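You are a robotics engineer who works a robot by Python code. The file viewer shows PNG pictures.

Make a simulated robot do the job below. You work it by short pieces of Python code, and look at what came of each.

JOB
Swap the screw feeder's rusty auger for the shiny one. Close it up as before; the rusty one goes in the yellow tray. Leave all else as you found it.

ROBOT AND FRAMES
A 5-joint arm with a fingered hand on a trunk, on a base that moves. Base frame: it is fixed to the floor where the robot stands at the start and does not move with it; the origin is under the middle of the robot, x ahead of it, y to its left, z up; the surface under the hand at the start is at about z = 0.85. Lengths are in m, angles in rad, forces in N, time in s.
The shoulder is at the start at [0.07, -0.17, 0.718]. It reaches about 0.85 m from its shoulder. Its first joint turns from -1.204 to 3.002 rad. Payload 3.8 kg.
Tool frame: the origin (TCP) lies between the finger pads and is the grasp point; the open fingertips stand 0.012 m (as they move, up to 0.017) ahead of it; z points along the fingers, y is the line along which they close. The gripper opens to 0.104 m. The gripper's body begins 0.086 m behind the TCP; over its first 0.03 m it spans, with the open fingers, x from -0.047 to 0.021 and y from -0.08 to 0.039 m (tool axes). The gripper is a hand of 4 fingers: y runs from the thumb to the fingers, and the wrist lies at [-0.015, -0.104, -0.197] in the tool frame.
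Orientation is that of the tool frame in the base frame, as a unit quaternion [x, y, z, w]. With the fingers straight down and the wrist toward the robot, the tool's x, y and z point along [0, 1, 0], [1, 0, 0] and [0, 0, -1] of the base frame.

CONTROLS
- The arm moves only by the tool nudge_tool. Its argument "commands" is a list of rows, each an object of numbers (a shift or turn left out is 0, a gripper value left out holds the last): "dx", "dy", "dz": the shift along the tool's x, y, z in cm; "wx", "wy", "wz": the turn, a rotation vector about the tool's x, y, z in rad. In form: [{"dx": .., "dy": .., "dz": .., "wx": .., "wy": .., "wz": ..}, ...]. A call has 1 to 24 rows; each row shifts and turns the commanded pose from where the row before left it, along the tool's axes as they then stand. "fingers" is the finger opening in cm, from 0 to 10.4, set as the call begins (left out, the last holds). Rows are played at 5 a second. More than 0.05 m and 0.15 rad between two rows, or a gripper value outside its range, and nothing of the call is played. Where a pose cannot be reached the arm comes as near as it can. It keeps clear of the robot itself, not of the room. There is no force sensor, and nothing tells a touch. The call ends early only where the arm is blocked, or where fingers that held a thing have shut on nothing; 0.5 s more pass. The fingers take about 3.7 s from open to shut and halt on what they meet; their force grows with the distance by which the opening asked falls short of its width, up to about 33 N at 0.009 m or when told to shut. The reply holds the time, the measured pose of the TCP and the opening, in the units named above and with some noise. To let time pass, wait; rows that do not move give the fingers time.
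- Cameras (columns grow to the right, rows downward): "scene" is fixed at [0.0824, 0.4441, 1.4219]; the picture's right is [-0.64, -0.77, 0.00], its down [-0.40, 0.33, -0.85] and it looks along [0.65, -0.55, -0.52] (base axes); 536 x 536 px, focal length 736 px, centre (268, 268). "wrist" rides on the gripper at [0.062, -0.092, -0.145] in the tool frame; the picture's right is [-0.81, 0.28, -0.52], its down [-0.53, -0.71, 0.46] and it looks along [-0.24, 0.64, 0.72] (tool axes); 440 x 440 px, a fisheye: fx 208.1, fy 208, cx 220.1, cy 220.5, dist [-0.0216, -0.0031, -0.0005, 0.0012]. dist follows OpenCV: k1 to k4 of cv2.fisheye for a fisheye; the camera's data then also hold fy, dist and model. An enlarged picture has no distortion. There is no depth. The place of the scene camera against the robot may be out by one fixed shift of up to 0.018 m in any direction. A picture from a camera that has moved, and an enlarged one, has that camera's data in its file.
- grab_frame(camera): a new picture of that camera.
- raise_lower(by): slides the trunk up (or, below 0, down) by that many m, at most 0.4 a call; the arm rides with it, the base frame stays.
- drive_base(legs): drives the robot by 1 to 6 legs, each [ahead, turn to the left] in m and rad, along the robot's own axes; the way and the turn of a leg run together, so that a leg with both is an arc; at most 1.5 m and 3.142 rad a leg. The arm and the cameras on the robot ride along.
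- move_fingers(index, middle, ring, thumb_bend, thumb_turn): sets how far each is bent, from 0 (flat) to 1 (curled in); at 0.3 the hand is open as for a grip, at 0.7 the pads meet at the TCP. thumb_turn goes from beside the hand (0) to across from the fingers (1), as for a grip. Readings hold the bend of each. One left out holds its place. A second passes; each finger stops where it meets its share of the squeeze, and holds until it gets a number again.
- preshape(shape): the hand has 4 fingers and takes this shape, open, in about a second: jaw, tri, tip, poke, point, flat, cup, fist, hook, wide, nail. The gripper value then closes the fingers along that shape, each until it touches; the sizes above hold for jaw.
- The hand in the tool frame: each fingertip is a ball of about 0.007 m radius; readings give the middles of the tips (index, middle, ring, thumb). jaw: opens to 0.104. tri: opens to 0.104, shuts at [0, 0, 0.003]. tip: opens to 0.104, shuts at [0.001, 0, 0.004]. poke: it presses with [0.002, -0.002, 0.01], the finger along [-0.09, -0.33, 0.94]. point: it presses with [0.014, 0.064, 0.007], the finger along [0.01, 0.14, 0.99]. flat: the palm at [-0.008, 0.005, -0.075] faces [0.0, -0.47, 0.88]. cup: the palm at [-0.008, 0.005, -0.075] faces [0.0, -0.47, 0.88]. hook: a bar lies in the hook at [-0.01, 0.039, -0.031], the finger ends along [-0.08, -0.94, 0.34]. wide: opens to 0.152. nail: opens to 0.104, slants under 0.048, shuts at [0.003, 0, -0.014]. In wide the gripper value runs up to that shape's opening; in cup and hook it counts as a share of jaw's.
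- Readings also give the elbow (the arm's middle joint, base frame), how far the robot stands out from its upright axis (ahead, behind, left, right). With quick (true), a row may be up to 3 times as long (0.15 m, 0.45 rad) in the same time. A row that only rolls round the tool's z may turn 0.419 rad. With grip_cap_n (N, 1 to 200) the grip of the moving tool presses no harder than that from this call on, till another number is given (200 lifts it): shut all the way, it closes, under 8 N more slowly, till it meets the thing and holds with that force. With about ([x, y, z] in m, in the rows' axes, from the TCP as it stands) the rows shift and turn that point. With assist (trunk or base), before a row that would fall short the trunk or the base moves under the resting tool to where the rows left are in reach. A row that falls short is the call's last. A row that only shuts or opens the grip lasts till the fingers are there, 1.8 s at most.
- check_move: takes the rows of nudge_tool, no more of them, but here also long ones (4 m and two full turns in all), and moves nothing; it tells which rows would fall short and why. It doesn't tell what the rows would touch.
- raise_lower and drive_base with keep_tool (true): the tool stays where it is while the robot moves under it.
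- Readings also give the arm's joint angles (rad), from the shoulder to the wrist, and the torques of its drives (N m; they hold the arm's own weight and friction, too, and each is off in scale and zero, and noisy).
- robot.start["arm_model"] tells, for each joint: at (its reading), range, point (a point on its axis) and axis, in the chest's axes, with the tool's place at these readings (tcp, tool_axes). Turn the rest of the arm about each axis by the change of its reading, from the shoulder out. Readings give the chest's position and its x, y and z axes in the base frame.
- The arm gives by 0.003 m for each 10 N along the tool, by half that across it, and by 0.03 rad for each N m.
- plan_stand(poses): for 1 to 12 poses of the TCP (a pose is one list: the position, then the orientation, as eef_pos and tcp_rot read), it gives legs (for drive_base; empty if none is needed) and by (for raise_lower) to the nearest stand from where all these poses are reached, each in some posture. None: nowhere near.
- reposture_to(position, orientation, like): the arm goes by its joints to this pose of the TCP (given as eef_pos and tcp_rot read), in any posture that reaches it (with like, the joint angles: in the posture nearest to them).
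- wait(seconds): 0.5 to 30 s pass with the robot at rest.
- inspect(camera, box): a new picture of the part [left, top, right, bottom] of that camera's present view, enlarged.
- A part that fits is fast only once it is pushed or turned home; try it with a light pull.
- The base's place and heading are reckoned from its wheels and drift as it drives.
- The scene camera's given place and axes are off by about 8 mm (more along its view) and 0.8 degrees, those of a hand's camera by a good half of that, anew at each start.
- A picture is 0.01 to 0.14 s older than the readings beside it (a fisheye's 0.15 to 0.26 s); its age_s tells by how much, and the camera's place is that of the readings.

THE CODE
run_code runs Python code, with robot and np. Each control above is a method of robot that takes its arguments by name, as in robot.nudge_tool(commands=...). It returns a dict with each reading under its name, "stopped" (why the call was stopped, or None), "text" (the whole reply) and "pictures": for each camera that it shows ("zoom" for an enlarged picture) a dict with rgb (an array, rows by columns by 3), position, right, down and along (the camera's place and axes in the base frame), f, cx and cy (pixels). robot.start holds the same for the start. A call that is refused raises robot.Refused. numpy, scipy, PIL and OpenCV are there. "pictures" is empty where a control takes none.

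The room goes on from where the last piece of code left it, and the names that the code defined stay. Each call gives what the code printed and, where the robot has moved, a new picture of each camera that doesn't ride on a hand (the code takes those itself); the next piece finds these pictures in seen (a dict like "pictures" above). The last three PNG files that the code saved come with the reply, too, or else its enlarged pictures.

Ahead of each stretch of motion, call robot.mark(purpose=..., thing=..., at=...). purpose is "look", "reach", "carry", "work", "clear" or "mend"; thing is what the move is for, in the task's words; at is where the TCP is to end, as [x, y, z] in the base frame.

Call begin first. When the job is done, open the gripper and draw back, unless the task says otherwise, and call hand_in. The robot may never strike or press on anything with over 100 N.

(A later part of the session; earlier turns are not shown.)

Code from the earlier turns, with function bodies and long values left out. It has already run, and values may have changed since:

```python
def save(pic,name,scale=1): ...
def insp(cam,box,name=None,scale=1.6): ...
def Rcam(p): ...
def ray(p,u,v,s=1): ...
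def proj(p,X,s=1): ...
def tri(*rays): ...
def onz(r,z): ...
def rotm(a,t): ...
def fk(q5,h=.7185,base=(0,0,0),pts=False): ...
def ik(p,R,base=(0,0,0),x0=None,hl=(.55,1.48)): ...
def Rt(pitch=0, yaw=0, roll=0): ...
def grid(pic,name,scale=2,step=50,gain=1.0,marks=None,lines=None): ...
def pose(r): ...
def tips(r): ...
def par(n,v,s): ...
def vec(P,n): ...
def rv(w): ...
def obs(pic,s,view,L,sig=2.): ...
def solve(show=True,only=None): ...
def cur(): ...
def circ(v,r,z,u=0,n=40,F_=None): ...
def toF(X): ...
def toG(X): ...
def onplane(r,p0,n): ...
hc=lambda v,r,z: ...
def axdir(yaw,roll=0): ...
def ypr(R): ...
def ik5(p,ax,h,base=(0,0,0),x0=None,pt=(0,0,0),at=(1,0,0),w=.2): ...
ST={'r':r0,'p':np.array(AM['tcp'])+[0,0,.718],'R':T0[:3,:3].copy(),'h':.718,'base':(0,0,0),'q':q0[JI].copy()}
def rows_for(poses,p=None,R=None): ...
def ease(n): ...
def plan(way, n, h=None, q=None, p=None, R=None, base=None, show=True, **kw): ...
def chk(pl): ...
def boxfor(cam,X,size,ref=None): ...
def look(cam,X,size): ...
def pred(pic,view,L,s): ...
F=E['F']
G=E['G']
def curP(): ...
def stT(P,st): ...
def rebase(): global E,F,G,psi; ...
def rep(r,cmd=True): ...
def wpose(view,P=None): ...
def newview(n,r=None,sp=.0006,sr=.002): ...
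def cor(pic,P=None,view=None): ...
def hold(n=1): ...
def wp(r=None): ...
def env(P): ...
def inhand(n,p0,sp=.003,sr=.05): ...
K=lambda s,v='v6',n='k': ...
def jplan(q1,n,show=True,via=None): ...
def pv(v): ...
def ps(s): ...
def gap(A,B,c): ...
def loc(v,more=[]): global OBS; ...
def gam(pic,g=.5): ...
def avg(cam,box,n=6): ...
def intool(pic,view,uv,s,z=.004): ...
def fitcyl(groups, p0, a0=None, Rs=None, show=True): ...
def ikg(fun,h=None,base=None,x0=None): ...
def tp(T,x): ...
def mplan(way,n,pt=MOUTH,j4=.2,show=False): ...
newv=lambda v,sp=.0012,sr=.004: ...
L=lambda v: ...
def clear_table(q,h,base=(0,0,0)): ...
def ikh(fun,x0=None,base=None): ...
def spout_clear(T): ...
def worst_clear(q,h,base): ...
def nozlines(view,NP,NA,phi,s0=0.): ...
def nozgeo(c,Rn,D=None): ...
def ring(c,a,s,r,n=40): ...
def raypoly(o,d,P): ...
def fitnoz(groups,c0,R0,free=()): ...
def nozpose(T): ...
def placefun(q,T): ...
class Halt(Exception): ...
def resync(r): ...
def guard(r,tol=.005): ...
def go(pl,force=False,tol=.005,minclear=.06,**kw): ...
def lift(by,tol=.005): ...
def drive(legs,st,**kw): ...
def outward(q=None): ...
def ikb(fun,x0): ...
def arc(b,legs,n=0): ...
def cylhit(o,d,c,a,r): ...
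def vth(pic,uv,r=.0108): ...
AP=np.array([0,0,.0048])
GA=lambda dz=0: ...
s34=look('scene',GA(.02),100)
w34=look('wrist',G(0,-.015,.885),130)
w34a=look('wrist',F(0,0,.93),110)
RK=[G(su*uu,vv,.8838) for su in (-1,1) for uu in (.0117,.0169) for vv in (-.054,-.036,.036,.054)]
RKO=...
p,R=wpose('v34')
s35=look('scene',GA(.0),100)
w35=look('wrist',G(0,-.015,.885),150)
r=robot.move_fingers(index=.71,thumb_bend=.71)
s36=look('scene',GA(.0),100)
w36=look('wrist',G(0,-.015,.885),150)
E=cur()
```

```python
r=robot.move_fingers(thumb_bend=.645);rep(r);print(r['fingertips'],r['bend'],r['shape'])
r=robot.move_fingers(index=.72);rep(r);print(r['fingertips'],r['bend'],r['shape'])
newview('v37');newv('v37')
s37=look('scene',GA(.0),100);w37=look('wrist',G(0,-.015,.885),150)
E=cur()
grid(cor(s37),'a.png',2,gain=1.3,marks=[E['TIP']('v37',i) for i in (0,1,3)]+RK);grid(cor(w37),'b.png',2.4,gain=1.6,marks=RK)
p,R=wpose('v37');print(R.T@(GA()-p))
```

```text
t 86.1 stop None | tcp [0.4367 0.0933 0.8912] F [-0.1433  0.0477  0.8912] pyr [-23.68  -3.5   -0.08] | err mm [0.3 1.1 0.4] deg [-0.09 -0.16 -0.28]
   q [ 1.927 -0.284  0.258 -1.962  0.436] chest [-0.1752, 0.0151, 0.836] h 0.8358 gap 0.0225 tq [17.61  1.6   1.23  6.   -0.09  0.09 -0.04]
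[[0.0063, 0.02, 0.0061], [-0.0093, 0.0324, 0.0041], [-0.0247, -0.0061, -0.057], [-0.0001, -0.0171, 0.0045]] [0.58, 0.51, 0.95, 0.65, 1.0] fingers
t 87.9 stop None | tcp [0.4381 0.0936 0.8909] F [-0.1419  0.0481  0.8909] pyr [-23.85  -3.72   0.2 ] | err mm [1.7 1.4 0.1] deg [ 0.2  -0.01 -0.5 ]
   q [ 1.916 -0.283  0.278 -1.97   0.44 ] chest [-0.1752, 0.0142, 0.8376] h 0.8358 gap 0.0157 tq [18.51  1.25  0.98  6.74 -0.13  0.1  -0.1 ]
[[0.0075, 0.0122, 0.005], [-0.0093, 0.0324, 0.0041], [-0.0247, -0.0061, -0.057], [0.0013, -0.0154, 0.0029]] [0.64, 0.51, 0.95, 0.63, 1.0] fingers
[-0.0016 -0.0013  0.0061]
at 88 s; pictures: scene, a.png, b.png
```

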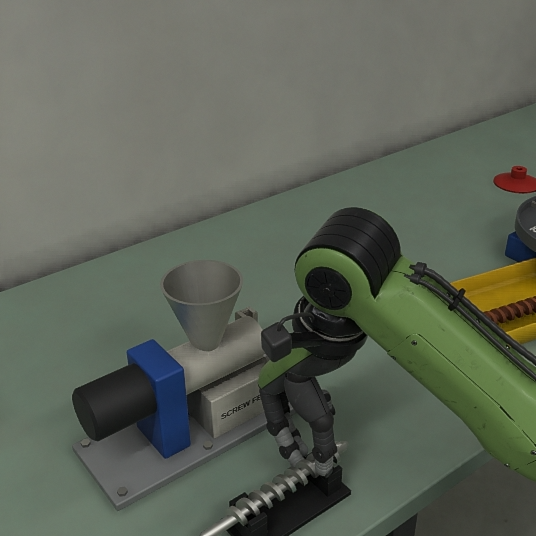

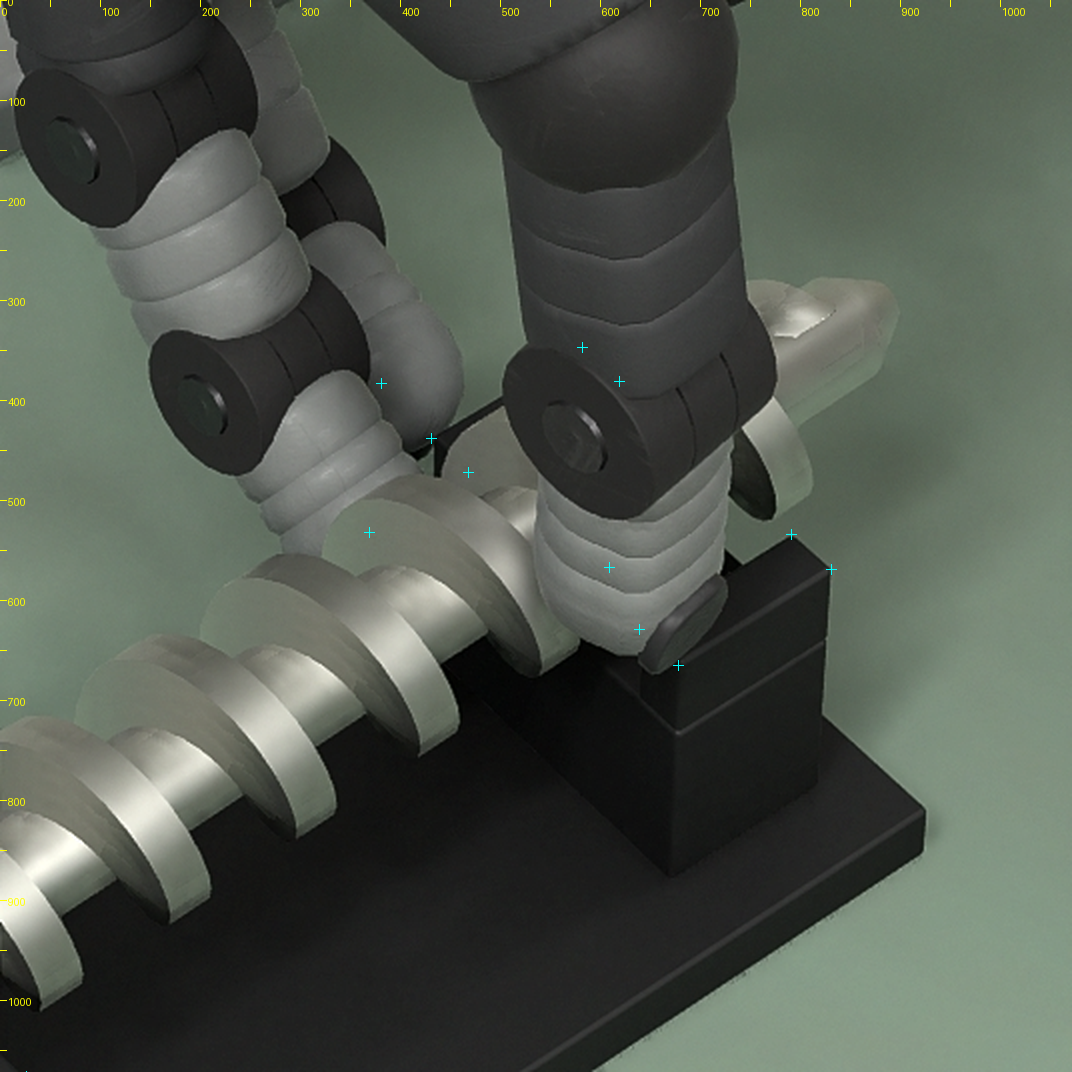

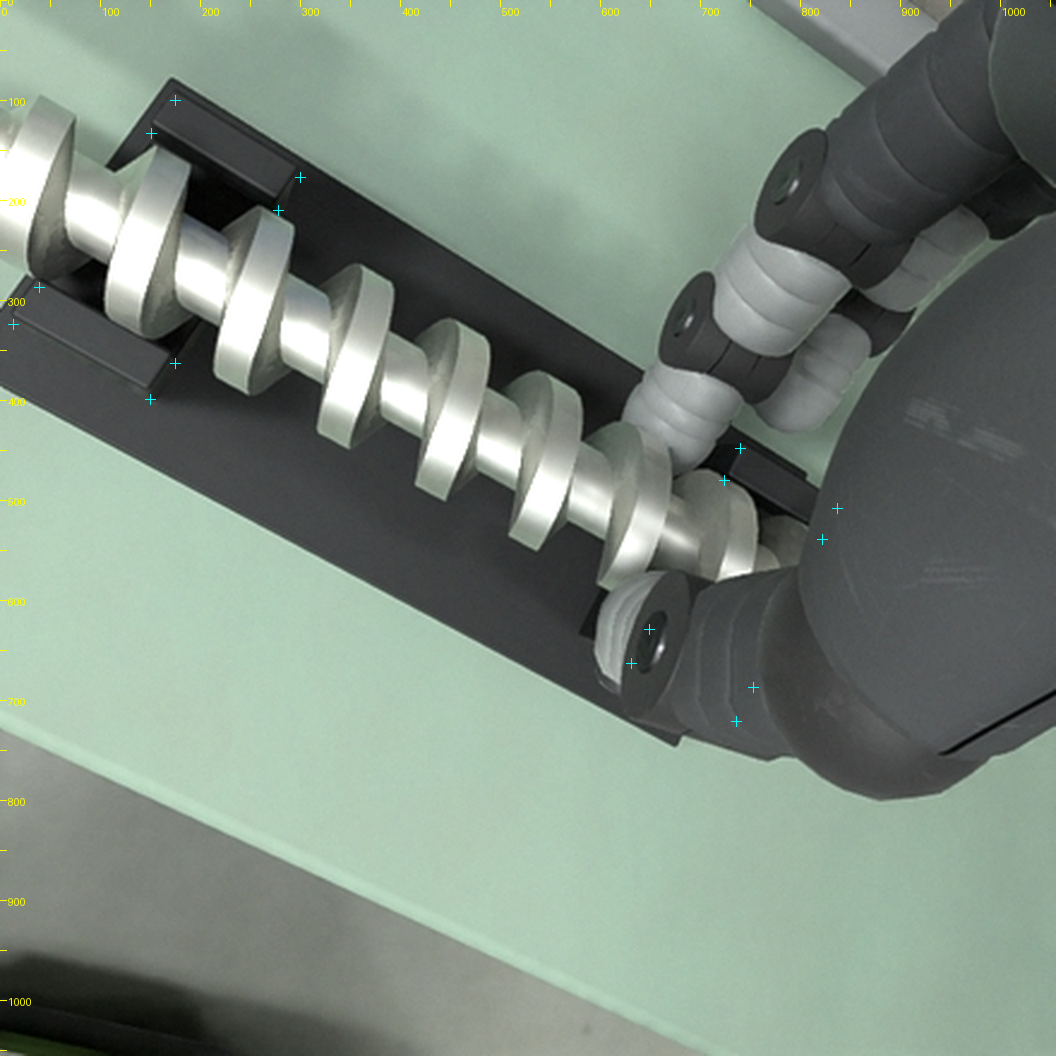

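```python
T=fk(ST['q'],ST['h'],ST['base']);PIV=G(0,.052,.8748);pl_=np.linalg.inv(T)@np.r_[PIV,1];y0=ypr(T[:3,:3]);A0=tp(T,AP)
for ro in (0,-2,-4,-6,-8):
    tgt=PIV+rotm(G(1,0,0)-G(0,0,0),np.radians(-8))@(A0-PIV)
    q,h,f=ikh(lambda q,T:np.r_[tp(T,AP)-tgt,.2*(T[:3,0]-axdir(y0[1],np.radians(ro))),.01*(ypr(T[:3,:3])[0]-y0[0])])
    print(ro,toG(tgt),q,round(h,4),np.abs(f[:6]).max().round(4),np.degrees(ypr(fk(q,h,ST['base'])[:3,:3])).round(1))
q,f=ikg(lambda q,T:np.r_[tp(T,AP)-tgt,.2*(ypr(T[:3,:3])[1]-y0[1]),.002*(q[2]-.28)]);print(q,f,np.degrees(ypr(fk(q,ST['h'],ST['base'])[:3,:3])).round(1))
```

```text
0 [ 0.     -0.0322  0.8983] [ 1.9165 -0.2857  0.2762 -1.9707  0.4338] 0.8499 0.0 [-23.8  -3.2  -0. ]
-2 [ 0.     -0.0322  0.8983] [ 1.9996 -0.2963  0.0449 -1.845   0.4323] 0.8661 0.0 [-24.6  -3.2  -2. ]
-4 [ 0.     -0.0322  0.8983] [ 1.8211 -0.2947  0.0449 -1.837   0.4394] 0.9643 0.0025 [-34.3  -3.2  -3.3]
-6 [ 0.     -0.0322  0.8983] [ 1.8017 -0.2947  0.0449 -1.8416  0.4414] 0.9748 0.0085 [-35.6  -3.3  -3.6]
-8 [ 0.     -0.0322  0.8983] [ 1.7969 -0.2952  0.0449 -1.8506  0.4437] 0.9772 0.0145 [-36.3  -3.4  -3.8]
[ 1.9399 -0.2849  0.2801 -1.9667  0.4339] [-0. -0.  0.  0.  0.] [-22.1  -3.2   0.4]
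at 88 s; pictures: none, as the robot has not moved
```

```python
eu=G(1,0,0)-G(0,0,0);ev=G(0,1,0)-G(0,0,0);ez=np.array([0,0,1.])
for dv in (.012,.014,.016):
    q,f=ikg(lambda q,T:np.r_[tp(T,AP)-(A0+dv*ev+.002*ez-.0005*eu),.2*(ypr(T[:3,:3])[1]-y0[1]),.02*ypr(T[:3,:3])[2],.002*(q[2]-.28)]);print(dv,q,f,np.degrees(ypr(fk(q,ST['h'],ST['base'])[:3,:3])).round(1))
    pl=jplan(q,4,show=False);chk(pl)
```

```text
0.012 [ 1.9404 -0.3016  0.244  -1.9373  0.4493] [-0.     -0.     -0.      0.      0.     -0.0001] [-22.4  -3.2   0.1]
every row is in reach
fingertips at the last pose, as now bent (base frame): [[0.452, 0.11, 0.882], [0.469, 0.092, 0.876], [0.454, 0.076, 0.946], [0.425, 0.104, 0.895]]
0.014 [ 1.9436 -0.3049  0.2377 -1.9303  0.4525] [-0.     -0.     -0.      0.      0.0001 -0.0001] [-22.2  -3.2   0.2]
every row is in reach
fingertips at the last pose, as now bent (base frame): [[0.452, 0.112, 0.883], [0.469, 0.094, 0.876], [0.454, 0.078, 0.946], [0.425, 0.106, 0.895]]
0.016 [ 1.947  -0.3082  0.2312 -1.9231  0.4558] [-0.     -0.     -0.      0.      0.0001 -0.0001] [-21.9  -3.2   0.2]
every row is in reach
fingertips at the last pose, as now bent (base frame): [[0.452, 0.114, 0.883], [0.469, 0.096, 0.876], [0.454, 0.08, 0.946], [0.425, 0.108, 0.895]]
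at 88 s; pictures: scene
```

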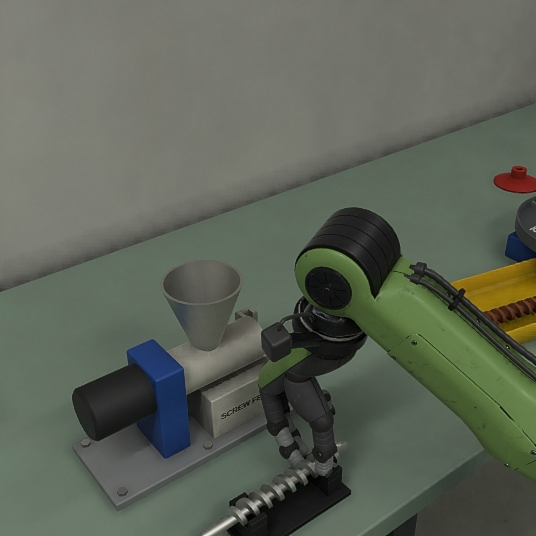

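```python
robot.mark(purpose='carry',thing='shiny auger',at=[float(x) for x in A0+.016*ev+.006*ez])
qv,f=ikg(lambda q,T:np.r_[tp(T,AP)-(A0+.006*ev+.002*ez-.0005*eu),.2*(ypr(T[:3,:3])[1]-y0[1]),.02*ypr(T[:3,:3])[2],.002*(q[2]-.28)])
pl=jplan(q,5,show=False,via=qv);r=go(pl);print(r['fingertips'],r['bend'],r['shape'])
newview('v38');newv('v38')
s38=look('scene',G(0,-.02,.886),100);w38=look('wrist',G(0,0,.885),150)
E=cur()
grid(cor(s38),'a.png',2,gain=1.3,marks=[E['TIP']('v38',i) for i in (0,1,3)]+RK);grid(cor(w38),'b.png',2.4,gain=1.6,marks=RK)
print([toG(E['TIP']('v38',i)) for i in (0,1,3)])
```

```text
t 90.0 stop None | tcp [0.4372 0.1097 0.8921] F [-0.1436  0.0641  0.8921] pyr [-22.12  -3.7    0.18] | err mm [ 0.7  1.5 -0.8] deg [-0.    0.2  -0.48]
   q [ 1.95  -0.309  0.22  -1.916  0.464] chest [-0.1752, 0.0142, 0.8373] h 0.8358 gap 0.0157 tq [18.24  1.04  0.91  6.45 -0.02 -0.04 -0.06]
   elbow clear 0.205
[[0.0084, 0.0142, 0.0049], [-0.0093, 0.0324, 0.0041], [-0.0247, -0.0061, -0.057], [0.0013, -0.0154, 0.0029]] [0.64, 0.51, 0.95, 0.62, 1.0] fingers
[array([ 0.014 , -0.009 ,  0.8821]), array([ 0.031 , -0.0269,  0.8759]), array([-0.0145, -0.0152,  0.8962])]
at 90 s; pictures: scene, a.png, b.png
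```

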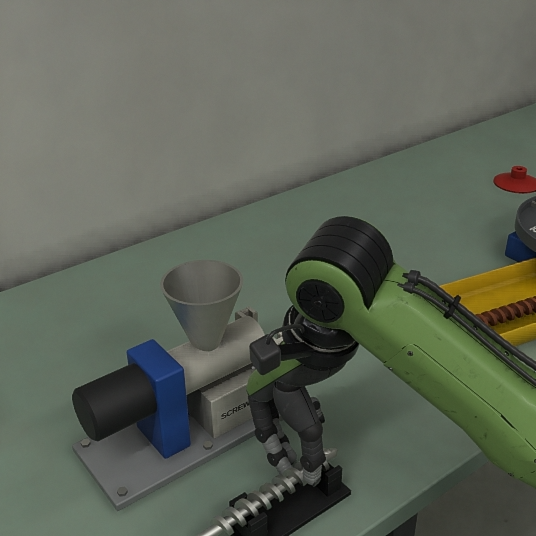

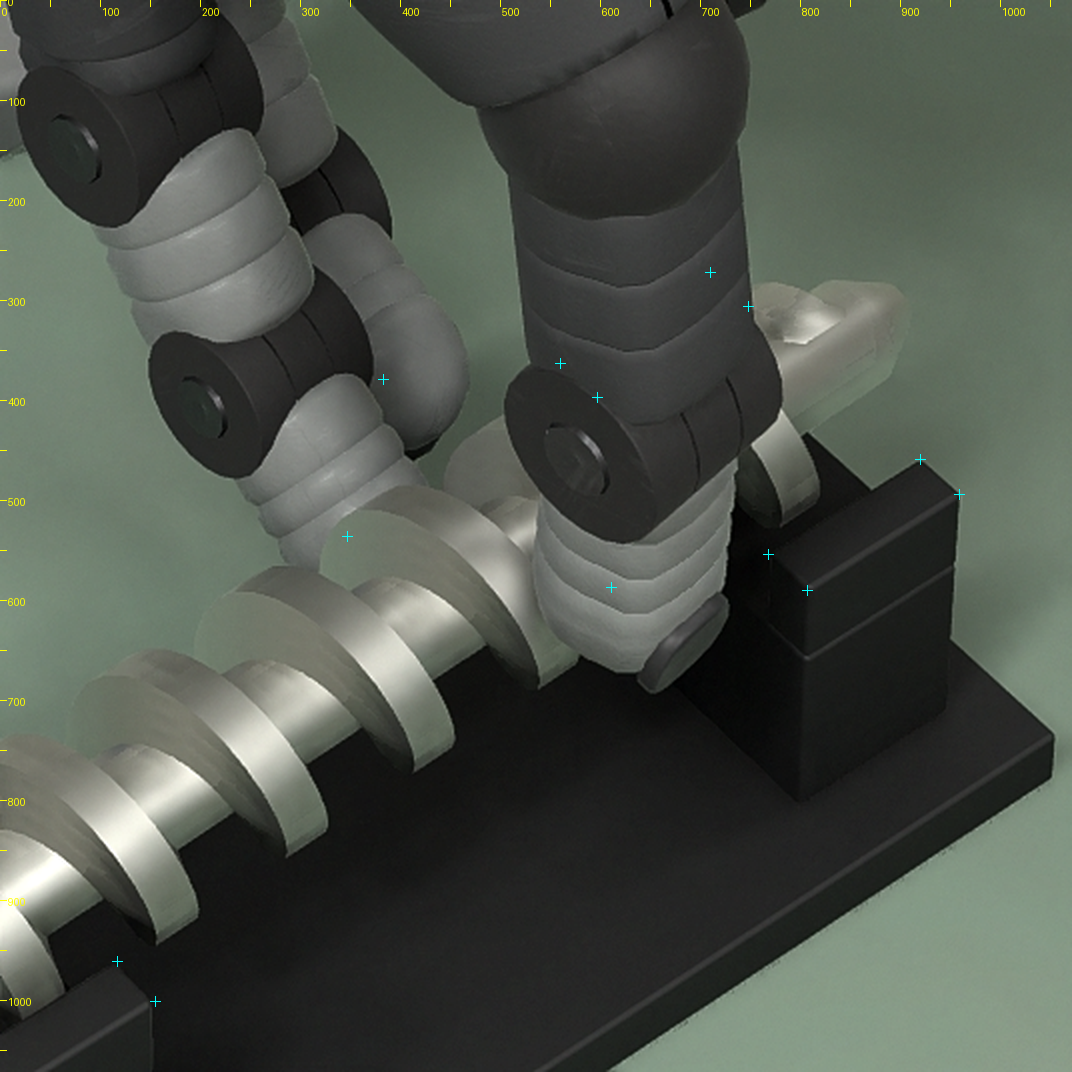

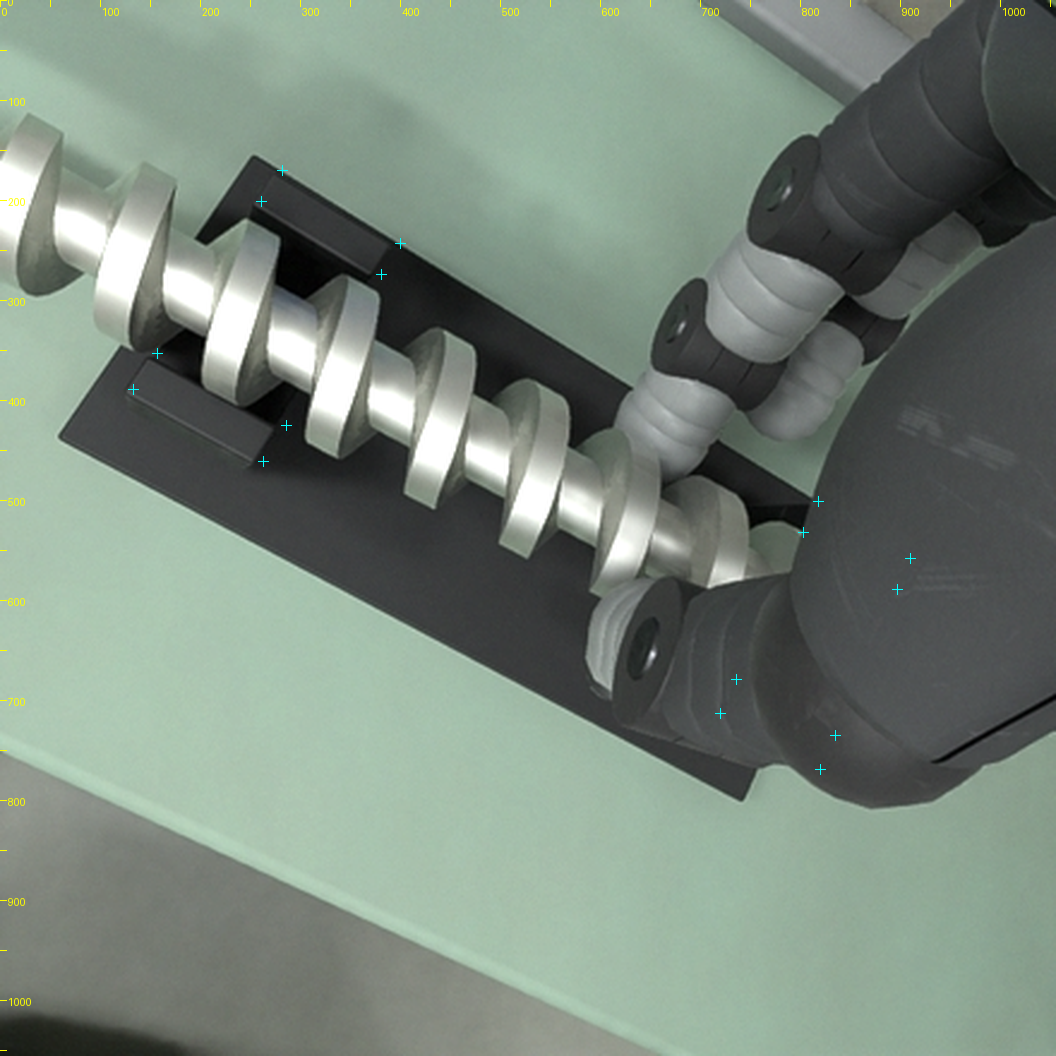

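```python
r=go(hold(1),fingers=0,grip_cap_n=30);print(r['fingertips'],r['bend'],r['shape'])
newview('v39');newv('v39')
s39=look('scene',G(0,-.02,.886),100);w39=look('wrist',G(0,0,.885),150)
E=cur()
grid(cor(s39),'a.png',2,gain=1.3,marks=[E['TIP']('v39',i) for i in (0,1,3)]+RK);grid(cor(w39),'b.png',2.4,gain=1.6,marks=RK)
print([toG(E['TIP']('v39',i)) for i in (0,1,3)])
```

```text
t 92.1 stop None | tcp [0.4371 0.1086 0.8932] F [-0.1437  0.063   0.8932] pyr [-21.87  -3.64   0.28] | err mm [0.6 0.4 0.3] deg [ 0.09 -0.06 -0.42]
   q [ 1.948 -0.309  0.225 -1.916  0.464] chest [-0.1752, 0.0138, 0.8373] h 0.8358 gap 0.0111 tq [16.68 -0.08  1.13  5.3  -0.05 -0.55 -0.07]
   elbow clear 0.204
[[0.0127, 0.0121, 0.0041], [-0.0087, 0.0124, 0.0031], [-0.0254, -0.0072, -0.0613], [0.0006, -0.0138, 0.0024]] [0.65, 0.67, 0.99, 0.63, 1.0] tri
[array([ 0.0123, -0.0058,  0.8848]), array([ 0.0128, -0.0272,  0.8855]), array([-0.0128, -0.0171,  0.8971])]
at 92 s; pictures: scene, a.png, b.png
```

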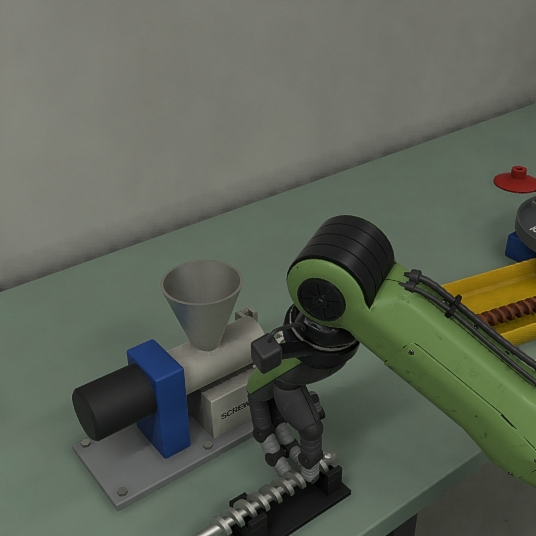

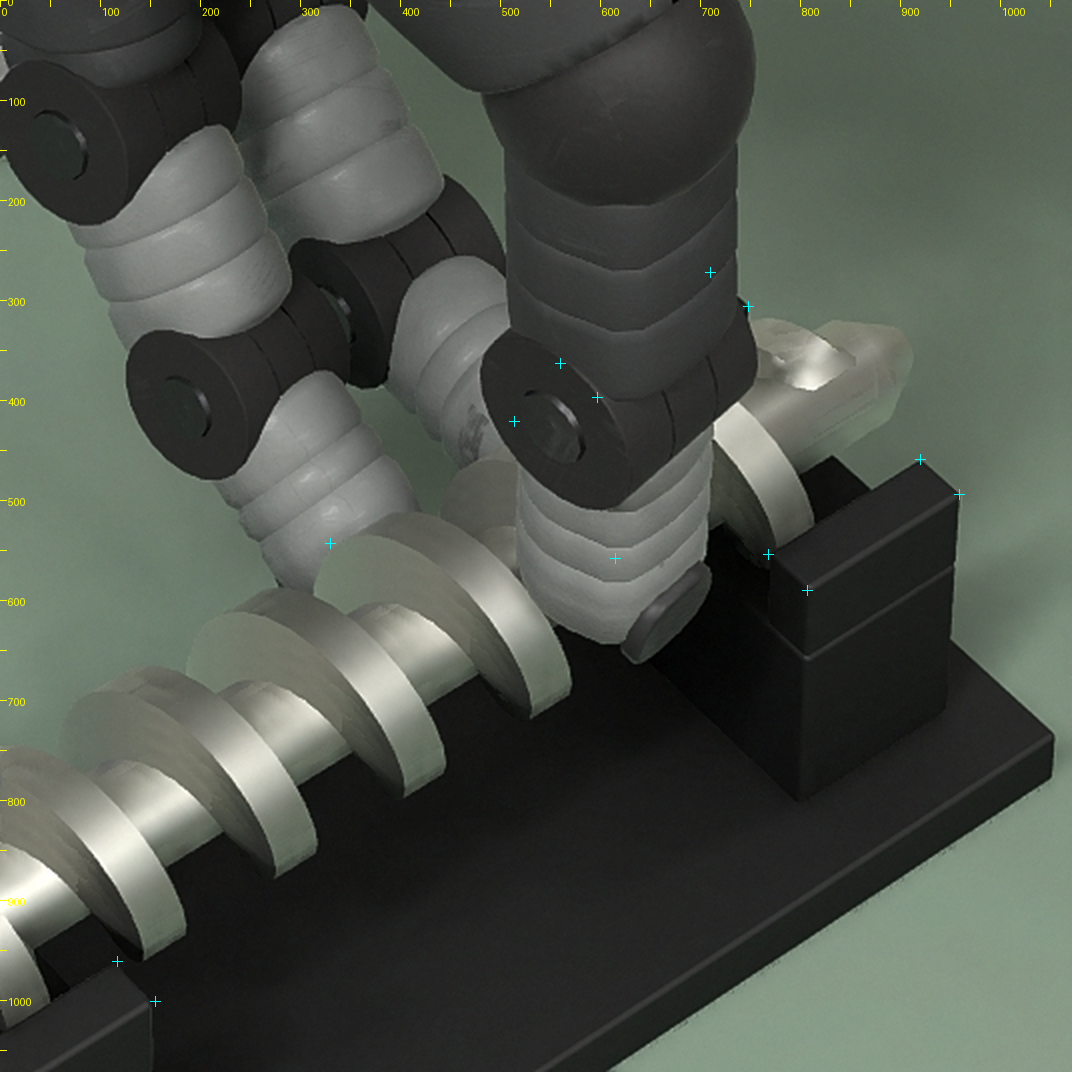

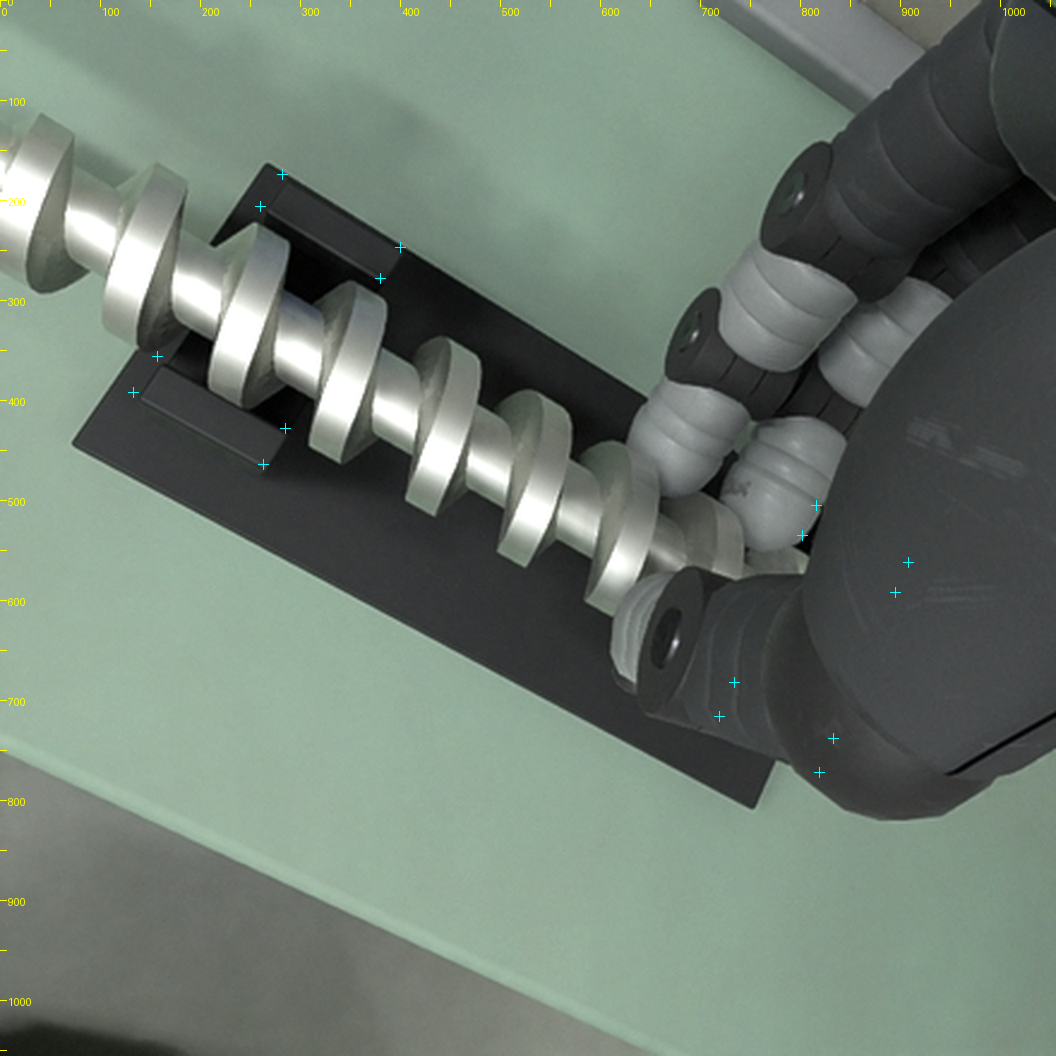

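```python
robot.mark(purpose='mend',thing='shiny auger',at=[float(x) for x in ST['p']-[0,0,.005]])
r=go(hold(1),fingers=3.0);print(r['fingertips'],r['bend'],r['shape'])
r=lift(-.0052)
newview('v40');newv('v40')
s40=look('scene',G(0,-.02,.886),100);w40=look('wrist',G(0,0,.885),150)
E=cur()
grid(cor(s40),'a.png',2,gain=1.3,marks=[E['TIP']('v40',i) for i in (0,1,3)]+RK);grid(cor(w40),'b.png',2.4,gain=1.6,marks=RK)
print([toG(E['TIP']('v40',i)) for i in (0,1,3)]);pred(s40,'v40',[f'TIP("v40",{i})' for i in (0,1,3)],2);pred(w40,'v40',[f'G({a[0]},{a[1]},.8838)' for a,u,v in RKO],2.4)
```

```text
t 93.4 stop None | tcp [0.4367 0.1104 0.8921] F [-0.1442  0.0648  0.8921] pyr [-22.1   -3.46   0.22] | err mm [ 0.2  2.2 -0.8] deg [ 0.04  0.18 -0.24]
   q [ 1.944 -0.311  0.229 -1.92   0.464] chest [-0.1756, 0.0141, 0.8373] h 0.8358 gap 0.0292 tq [17.26  1.93  1.06  6.56 -0.06  0.14 -0.02]
   elbow clear 0.203
[[0.0088, 0.0233, 0.0039], [-0.0087, 0.0215, 0.0038], [-0.0243, -0.0075, -0.0559], [-0.0003, -0.0231, 0.0024]] [0.58, 0.59, 0.96, 0.59, 1.0] tri
t 94.1 stop None | tcp [0.4371 0.1089 0.8867] F [-0.1437  0.0633  0.8867] pyr [-21.87  -3.48   0.31] | err mm [ 0.6  0.7 -1. ] deg [ 0.12 -0.06 -0.26]
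   q [ 1.944 -0.309  0.234 -1.923  0.463] chest [-0.1758, 0.0146, 0.8311] h 0.8306 gap 0.029 tq [17.02  1.68  1.06  5.9  -0.13  0.12 -0.07]
[array([ 0.021 , -0.0098,  0.8748]), array([ 0.021 , -0.0269,  0.8749]), array([-0.0215, -0.0177,  0.894 ])]
[('TIP("v40",0)', 305, 541), ('TIP("v40",1)', 453, 452), ('TIP("v40",3)', 686, 641)]
[('G(0.0169,0.054,.8838)', 273, 162), ('G(0.0117,0.054,.8838)', 251, 195), ('G(0.0169,0.036,.8838)', 395, 238), ('G(0.0117,0.036,.8838)', 375, 271), ('G(-0.0117,0.054,.8838)', 143, 351), ('G(-0.0169,0.054,.8838)', 118, 387), ('G(-0.0117,0.036,.8838)', 276, 426), ('G(-0.0169,0.036,.8838)', 253, 463), ('G(0.0169,-0.036,.8838)', 824, 507), ('G(0.0117,-0.036,.8838)', 810, 539), ('G(0.0169,-0.054,.8838)', 919, 566), ('G(0.0117,-0.054,.8838)', 906, 598), ('G(-0.0117,-0.036,.8838)', 740, 691), ('G(-0.0169,-0.036,.8838)', 724, 726), ('G(-0.0117,-0.054,.8838)', 842, 749), ('G(-0.0169,-0.054,.8838)', 828, 784)]
at 94 s; pictures: scene, a.png, b.png
```

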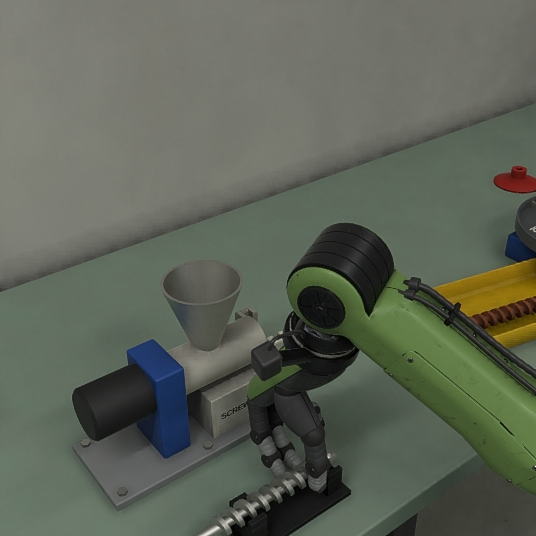

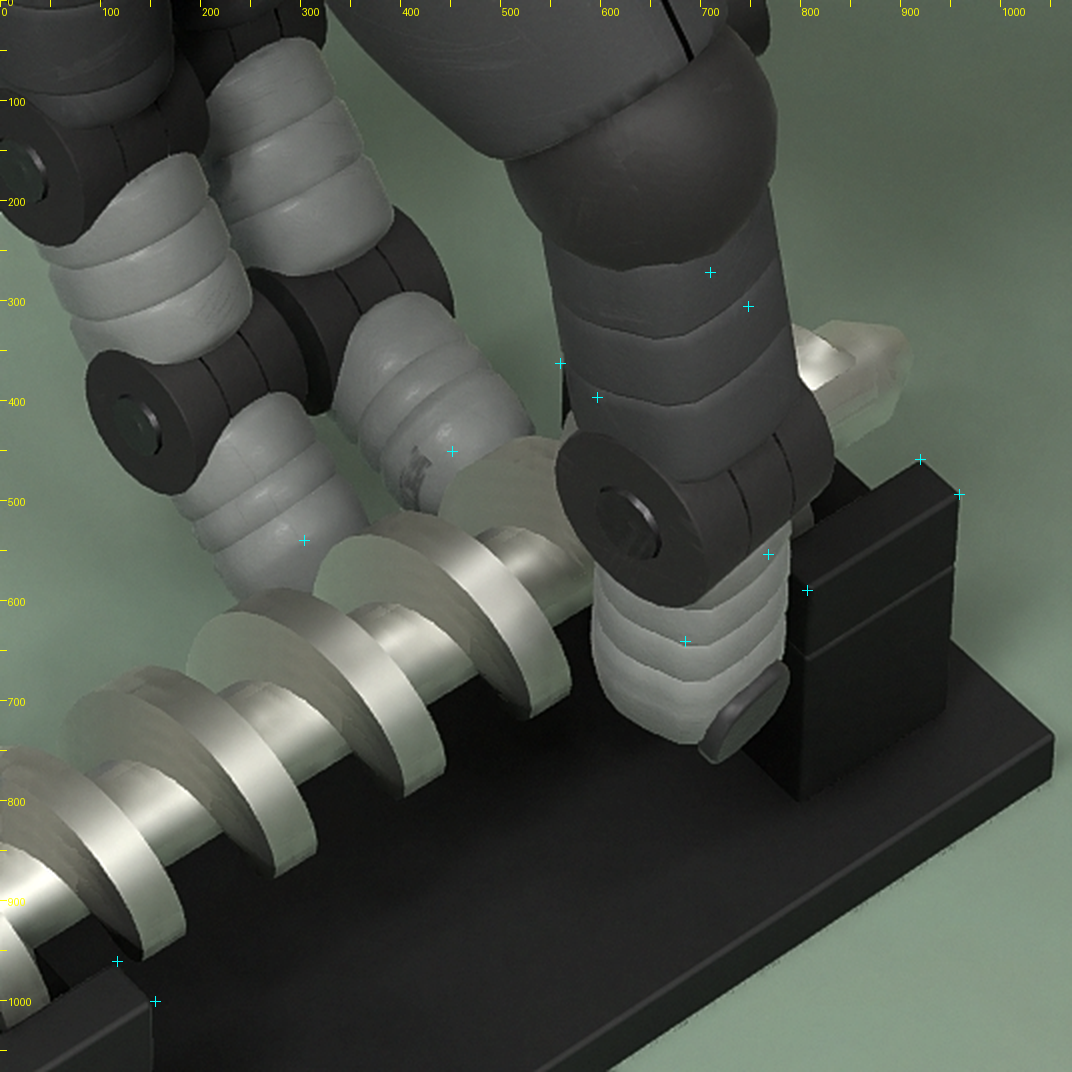

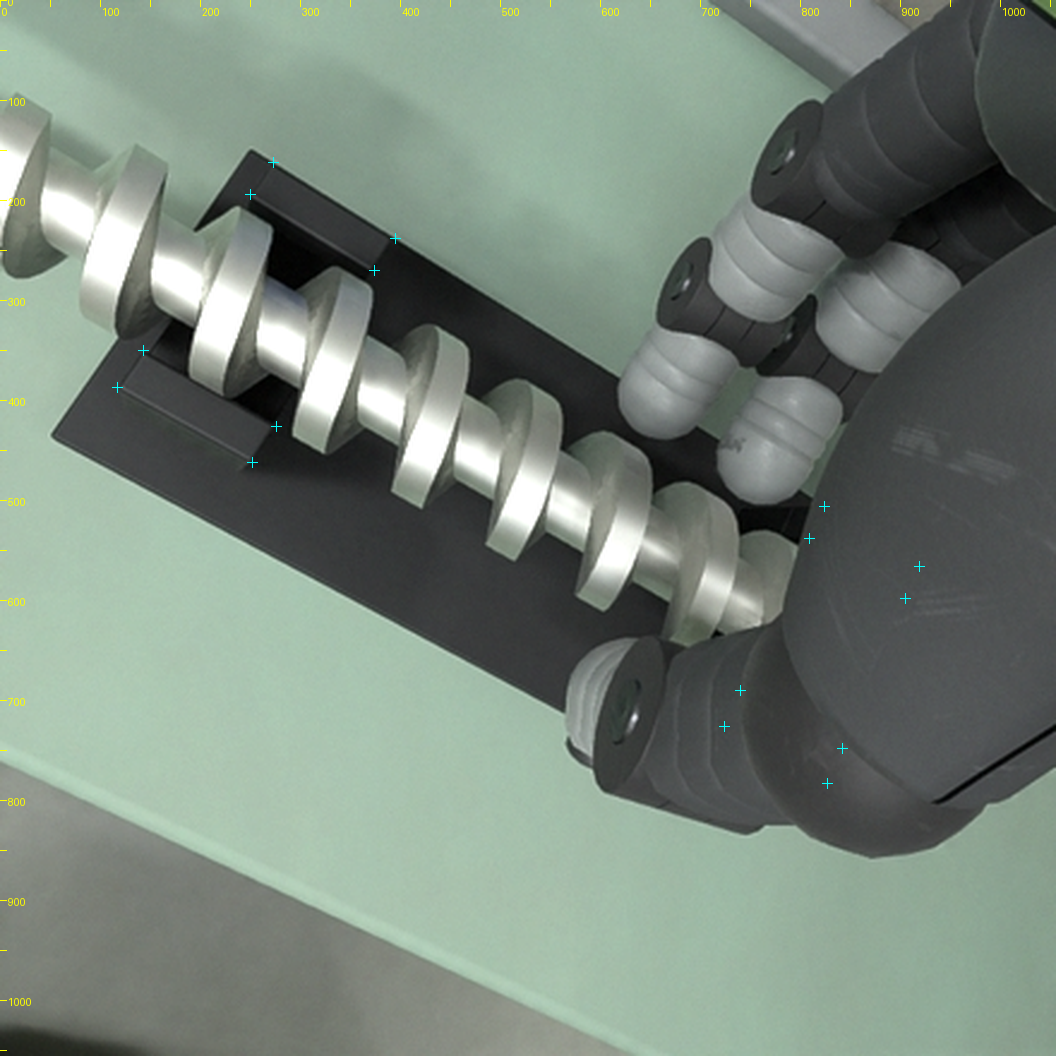

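```python
r=go(hold(1),fingers=0,grip_cap_n=26);print(r['fingertips'],r['bend'],r['shape'])
newview('v41');newv('v41')
s41=look('scene',G(0,-.02,.886),100);w41=look('wrist',G(0,0,.885),150)
E=cur()
grid(cor(s41),'a.png',2,gain=1.3,marks=[E['TIP']('v41',i) for i in (0,1,3)]+RK);grid(cor(w41),'b.png',2.4,gain=1.6,marks=RK)
print([toG(E['TIP']('v41',i)) for i in (0,1,3)])
```

```text
t 96.3 stop None | tcp [0.4373 0.1108 0.8865] F [-0.1436  0.0652  0.8865] pyr [-21.87  -3.51   0.47] | err mm [ 0.8  2.6 -1.2] deg [ 0.28 -0.06 -0.29]
   q [ 1.939 -0.309  0.243 -1.925  0.463] chest [-0.1757, 0.0147, 0.8311] h 0.8306 gap 0.0114 tq [18.41  3.11  0.83  6.29 -0.09 -0.06 -0.05]
   elbow clear 0.198
[[0.0076, 0.0121, 0.0047], [-0.0129, 0.0121, 0.004], [-0.0247, -0.0046, -0.0648], [-0.001, -0.0171, 0.0011]] [0.66, 0.66, 1.0, 0.62, 1.0] tri
[array([ 0.0121, -0.0086,  0.8775]), array([ 0.0123, -0.0291,  0.878 ]), array([-0.0154, -0.0165,  0.8928])]
at 96 s; pictures: scene, a.png, b.png
```

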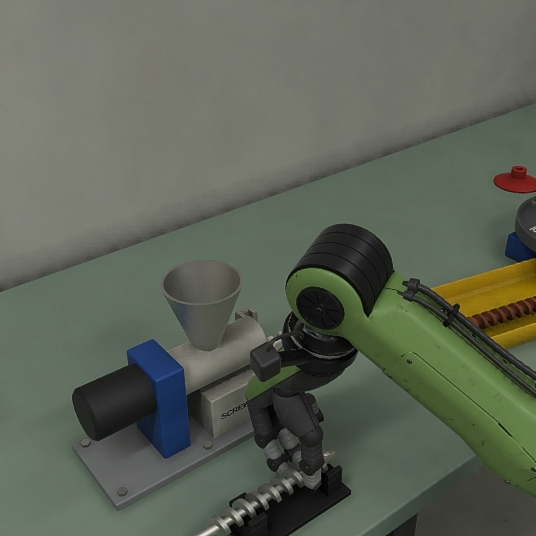

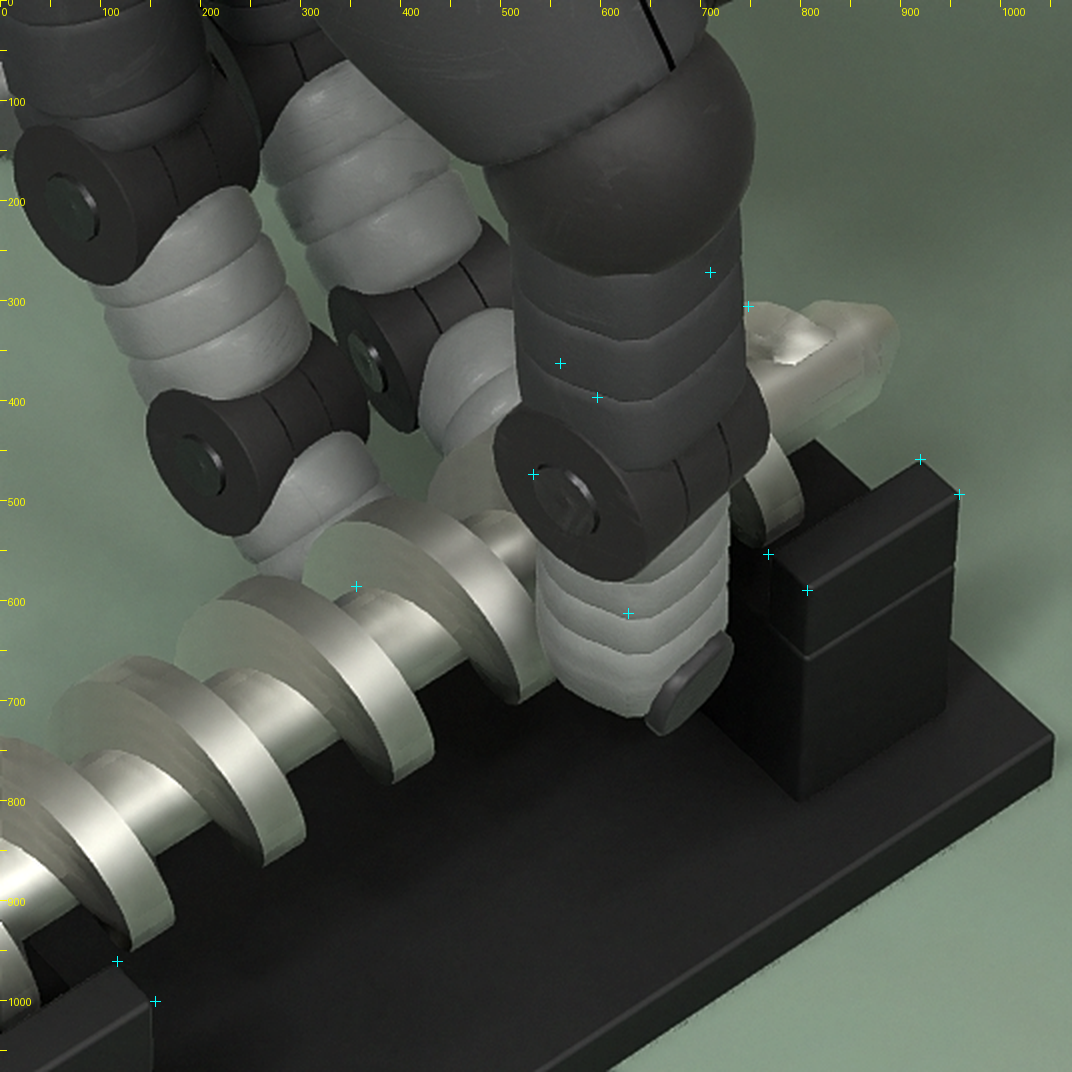

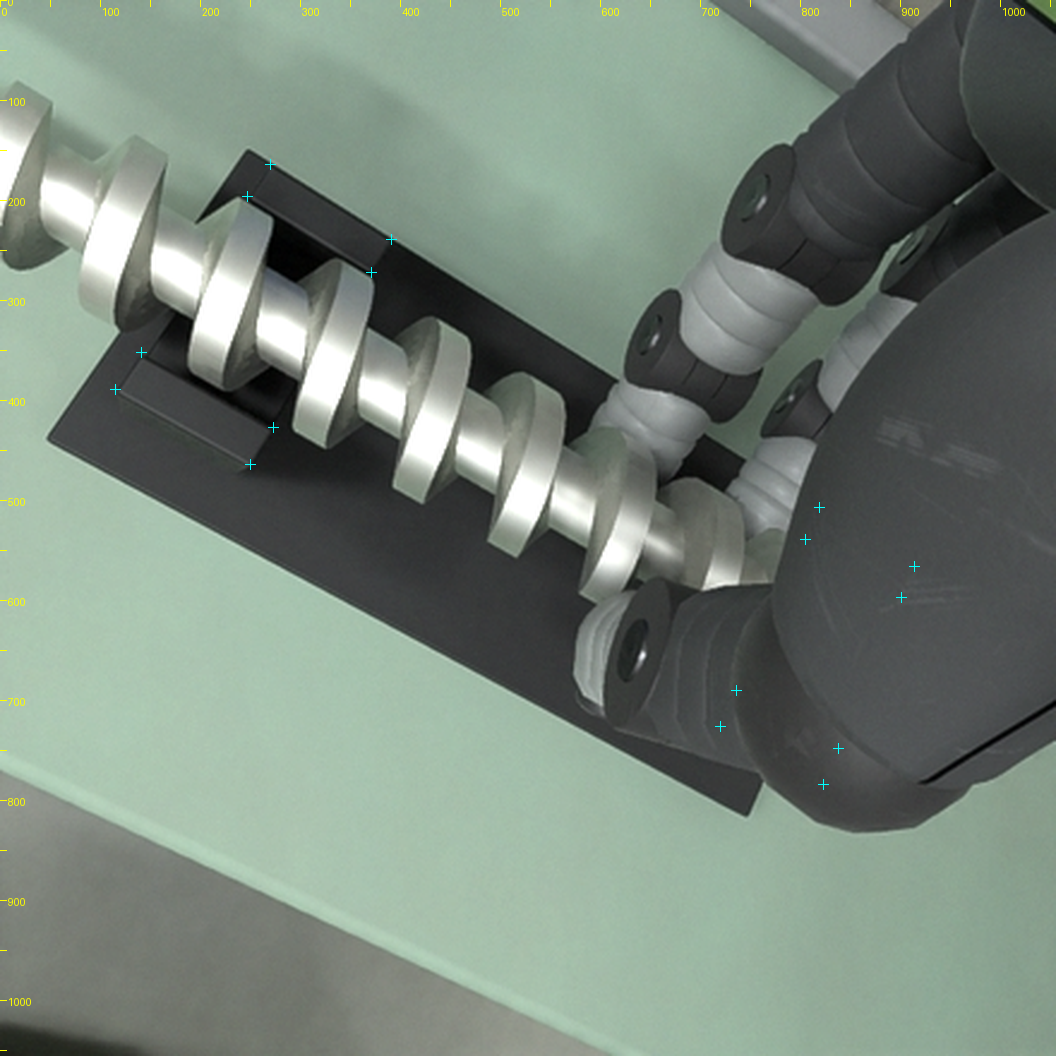

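```python
robot.mark(purpose='carry',thing='shiny auger',at=[float(x) for x in F(0,-.03,.936)])
T=fk(ST['q'],ST['h'],ST['base']);A0=T[:3,3].copy();y0=ypr(T[:3,:3])
q,f=ikg(lambda q,T:np.r_[T[:3,3]-(A0+.027*ez-.002*ev),.2*(ypr(T[:3,:3])[1]-y0[1]),.004*ypr(T[:3,:3])[2],.002*(q[2]-.27)]);print(q,f)
pl=jplan(q,6);r=go(pl);print(r['fingertips'],r['bend'])
newview('v42');newv('v42');p,R=wpose('v42')
s42=look('scene',p+R@np.array([.035,0,0]),190);w42=look('wrist',p+R@np.array([.06,0,.01]),200)
grid(s42,'a.png',2,gain=1.1);grid(w42,'b.png',2.4,gain=1.2)
```

```text
[ 1.9819 -0.3024  0.2575 -1.9261  0.4537] [-0.     -0.     -0.      0.      0.0001 -0.    ]
  [0.4366 0.108  0.8909] [-21.5  -3.2   0.3] [ 1.9512 -0.3075  0.2343 -1.9235  0.4555] tab 0.202
  [0.4367 0.1076 0.8956] [-21.   -3.2   0.5] [ 1.9573 -0.3065  0.239  -1.924   0.4551] tab 0.205
  [0.4367 0.1072 0.9011] [-20.3  -3.2   0.7] [ 1.9644 -0.3053  0.2443 -1.9246  0.4547] tab 0.208
  [0.4366 0.1068 0.9066] [-19.7  -3.2   0.9] [ 1.9715 -0.3041  0.2497 -1.9252  0.4543] tab 0.212
  [0.4365 0.1064 0.9114] [-19.1  -3.2   1. ] [ 1.9777 -0.3031  0.2544 -1.9257  0.4539] tab 0.214
  [0.4364 0.1062 0.9147] [-18.8  -3.2   1.2] [ 1.9819 -0.3024  0.2575 -1.9261  0.4537] tab 0.216
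t 98.7 stop None | tcp [0.438  0.1071 0.9134] F [-0.1427  0.0616  0.9134] pyr [-18.7   -3.62   1.29] | err mm [ 1.6  0.9 -1.3] deg [ 0.13 -0.06 -0.4 ]
   q [ 1.986 -0.304  0.248 -1.918  0.457] chest [-0.1757, 0.0146, 0.8311] h 0.8306 gap 0.0097 tq [17.55  2.71  0.87  6.79 -0.11  0.27 -0.06]
   elbow clear 0.217
[[0.0079, 0.0101, 0.0037], [-0.0061, 0.0105, 0.0039], [-0.025, -0.0039, -0.0662], [-0.0041, -0.0172, 0.0022]] [0.67, 0.67, 1.0, 0.62, 1.0]
at 99 s; pictures: scene, a.png, b.png
```

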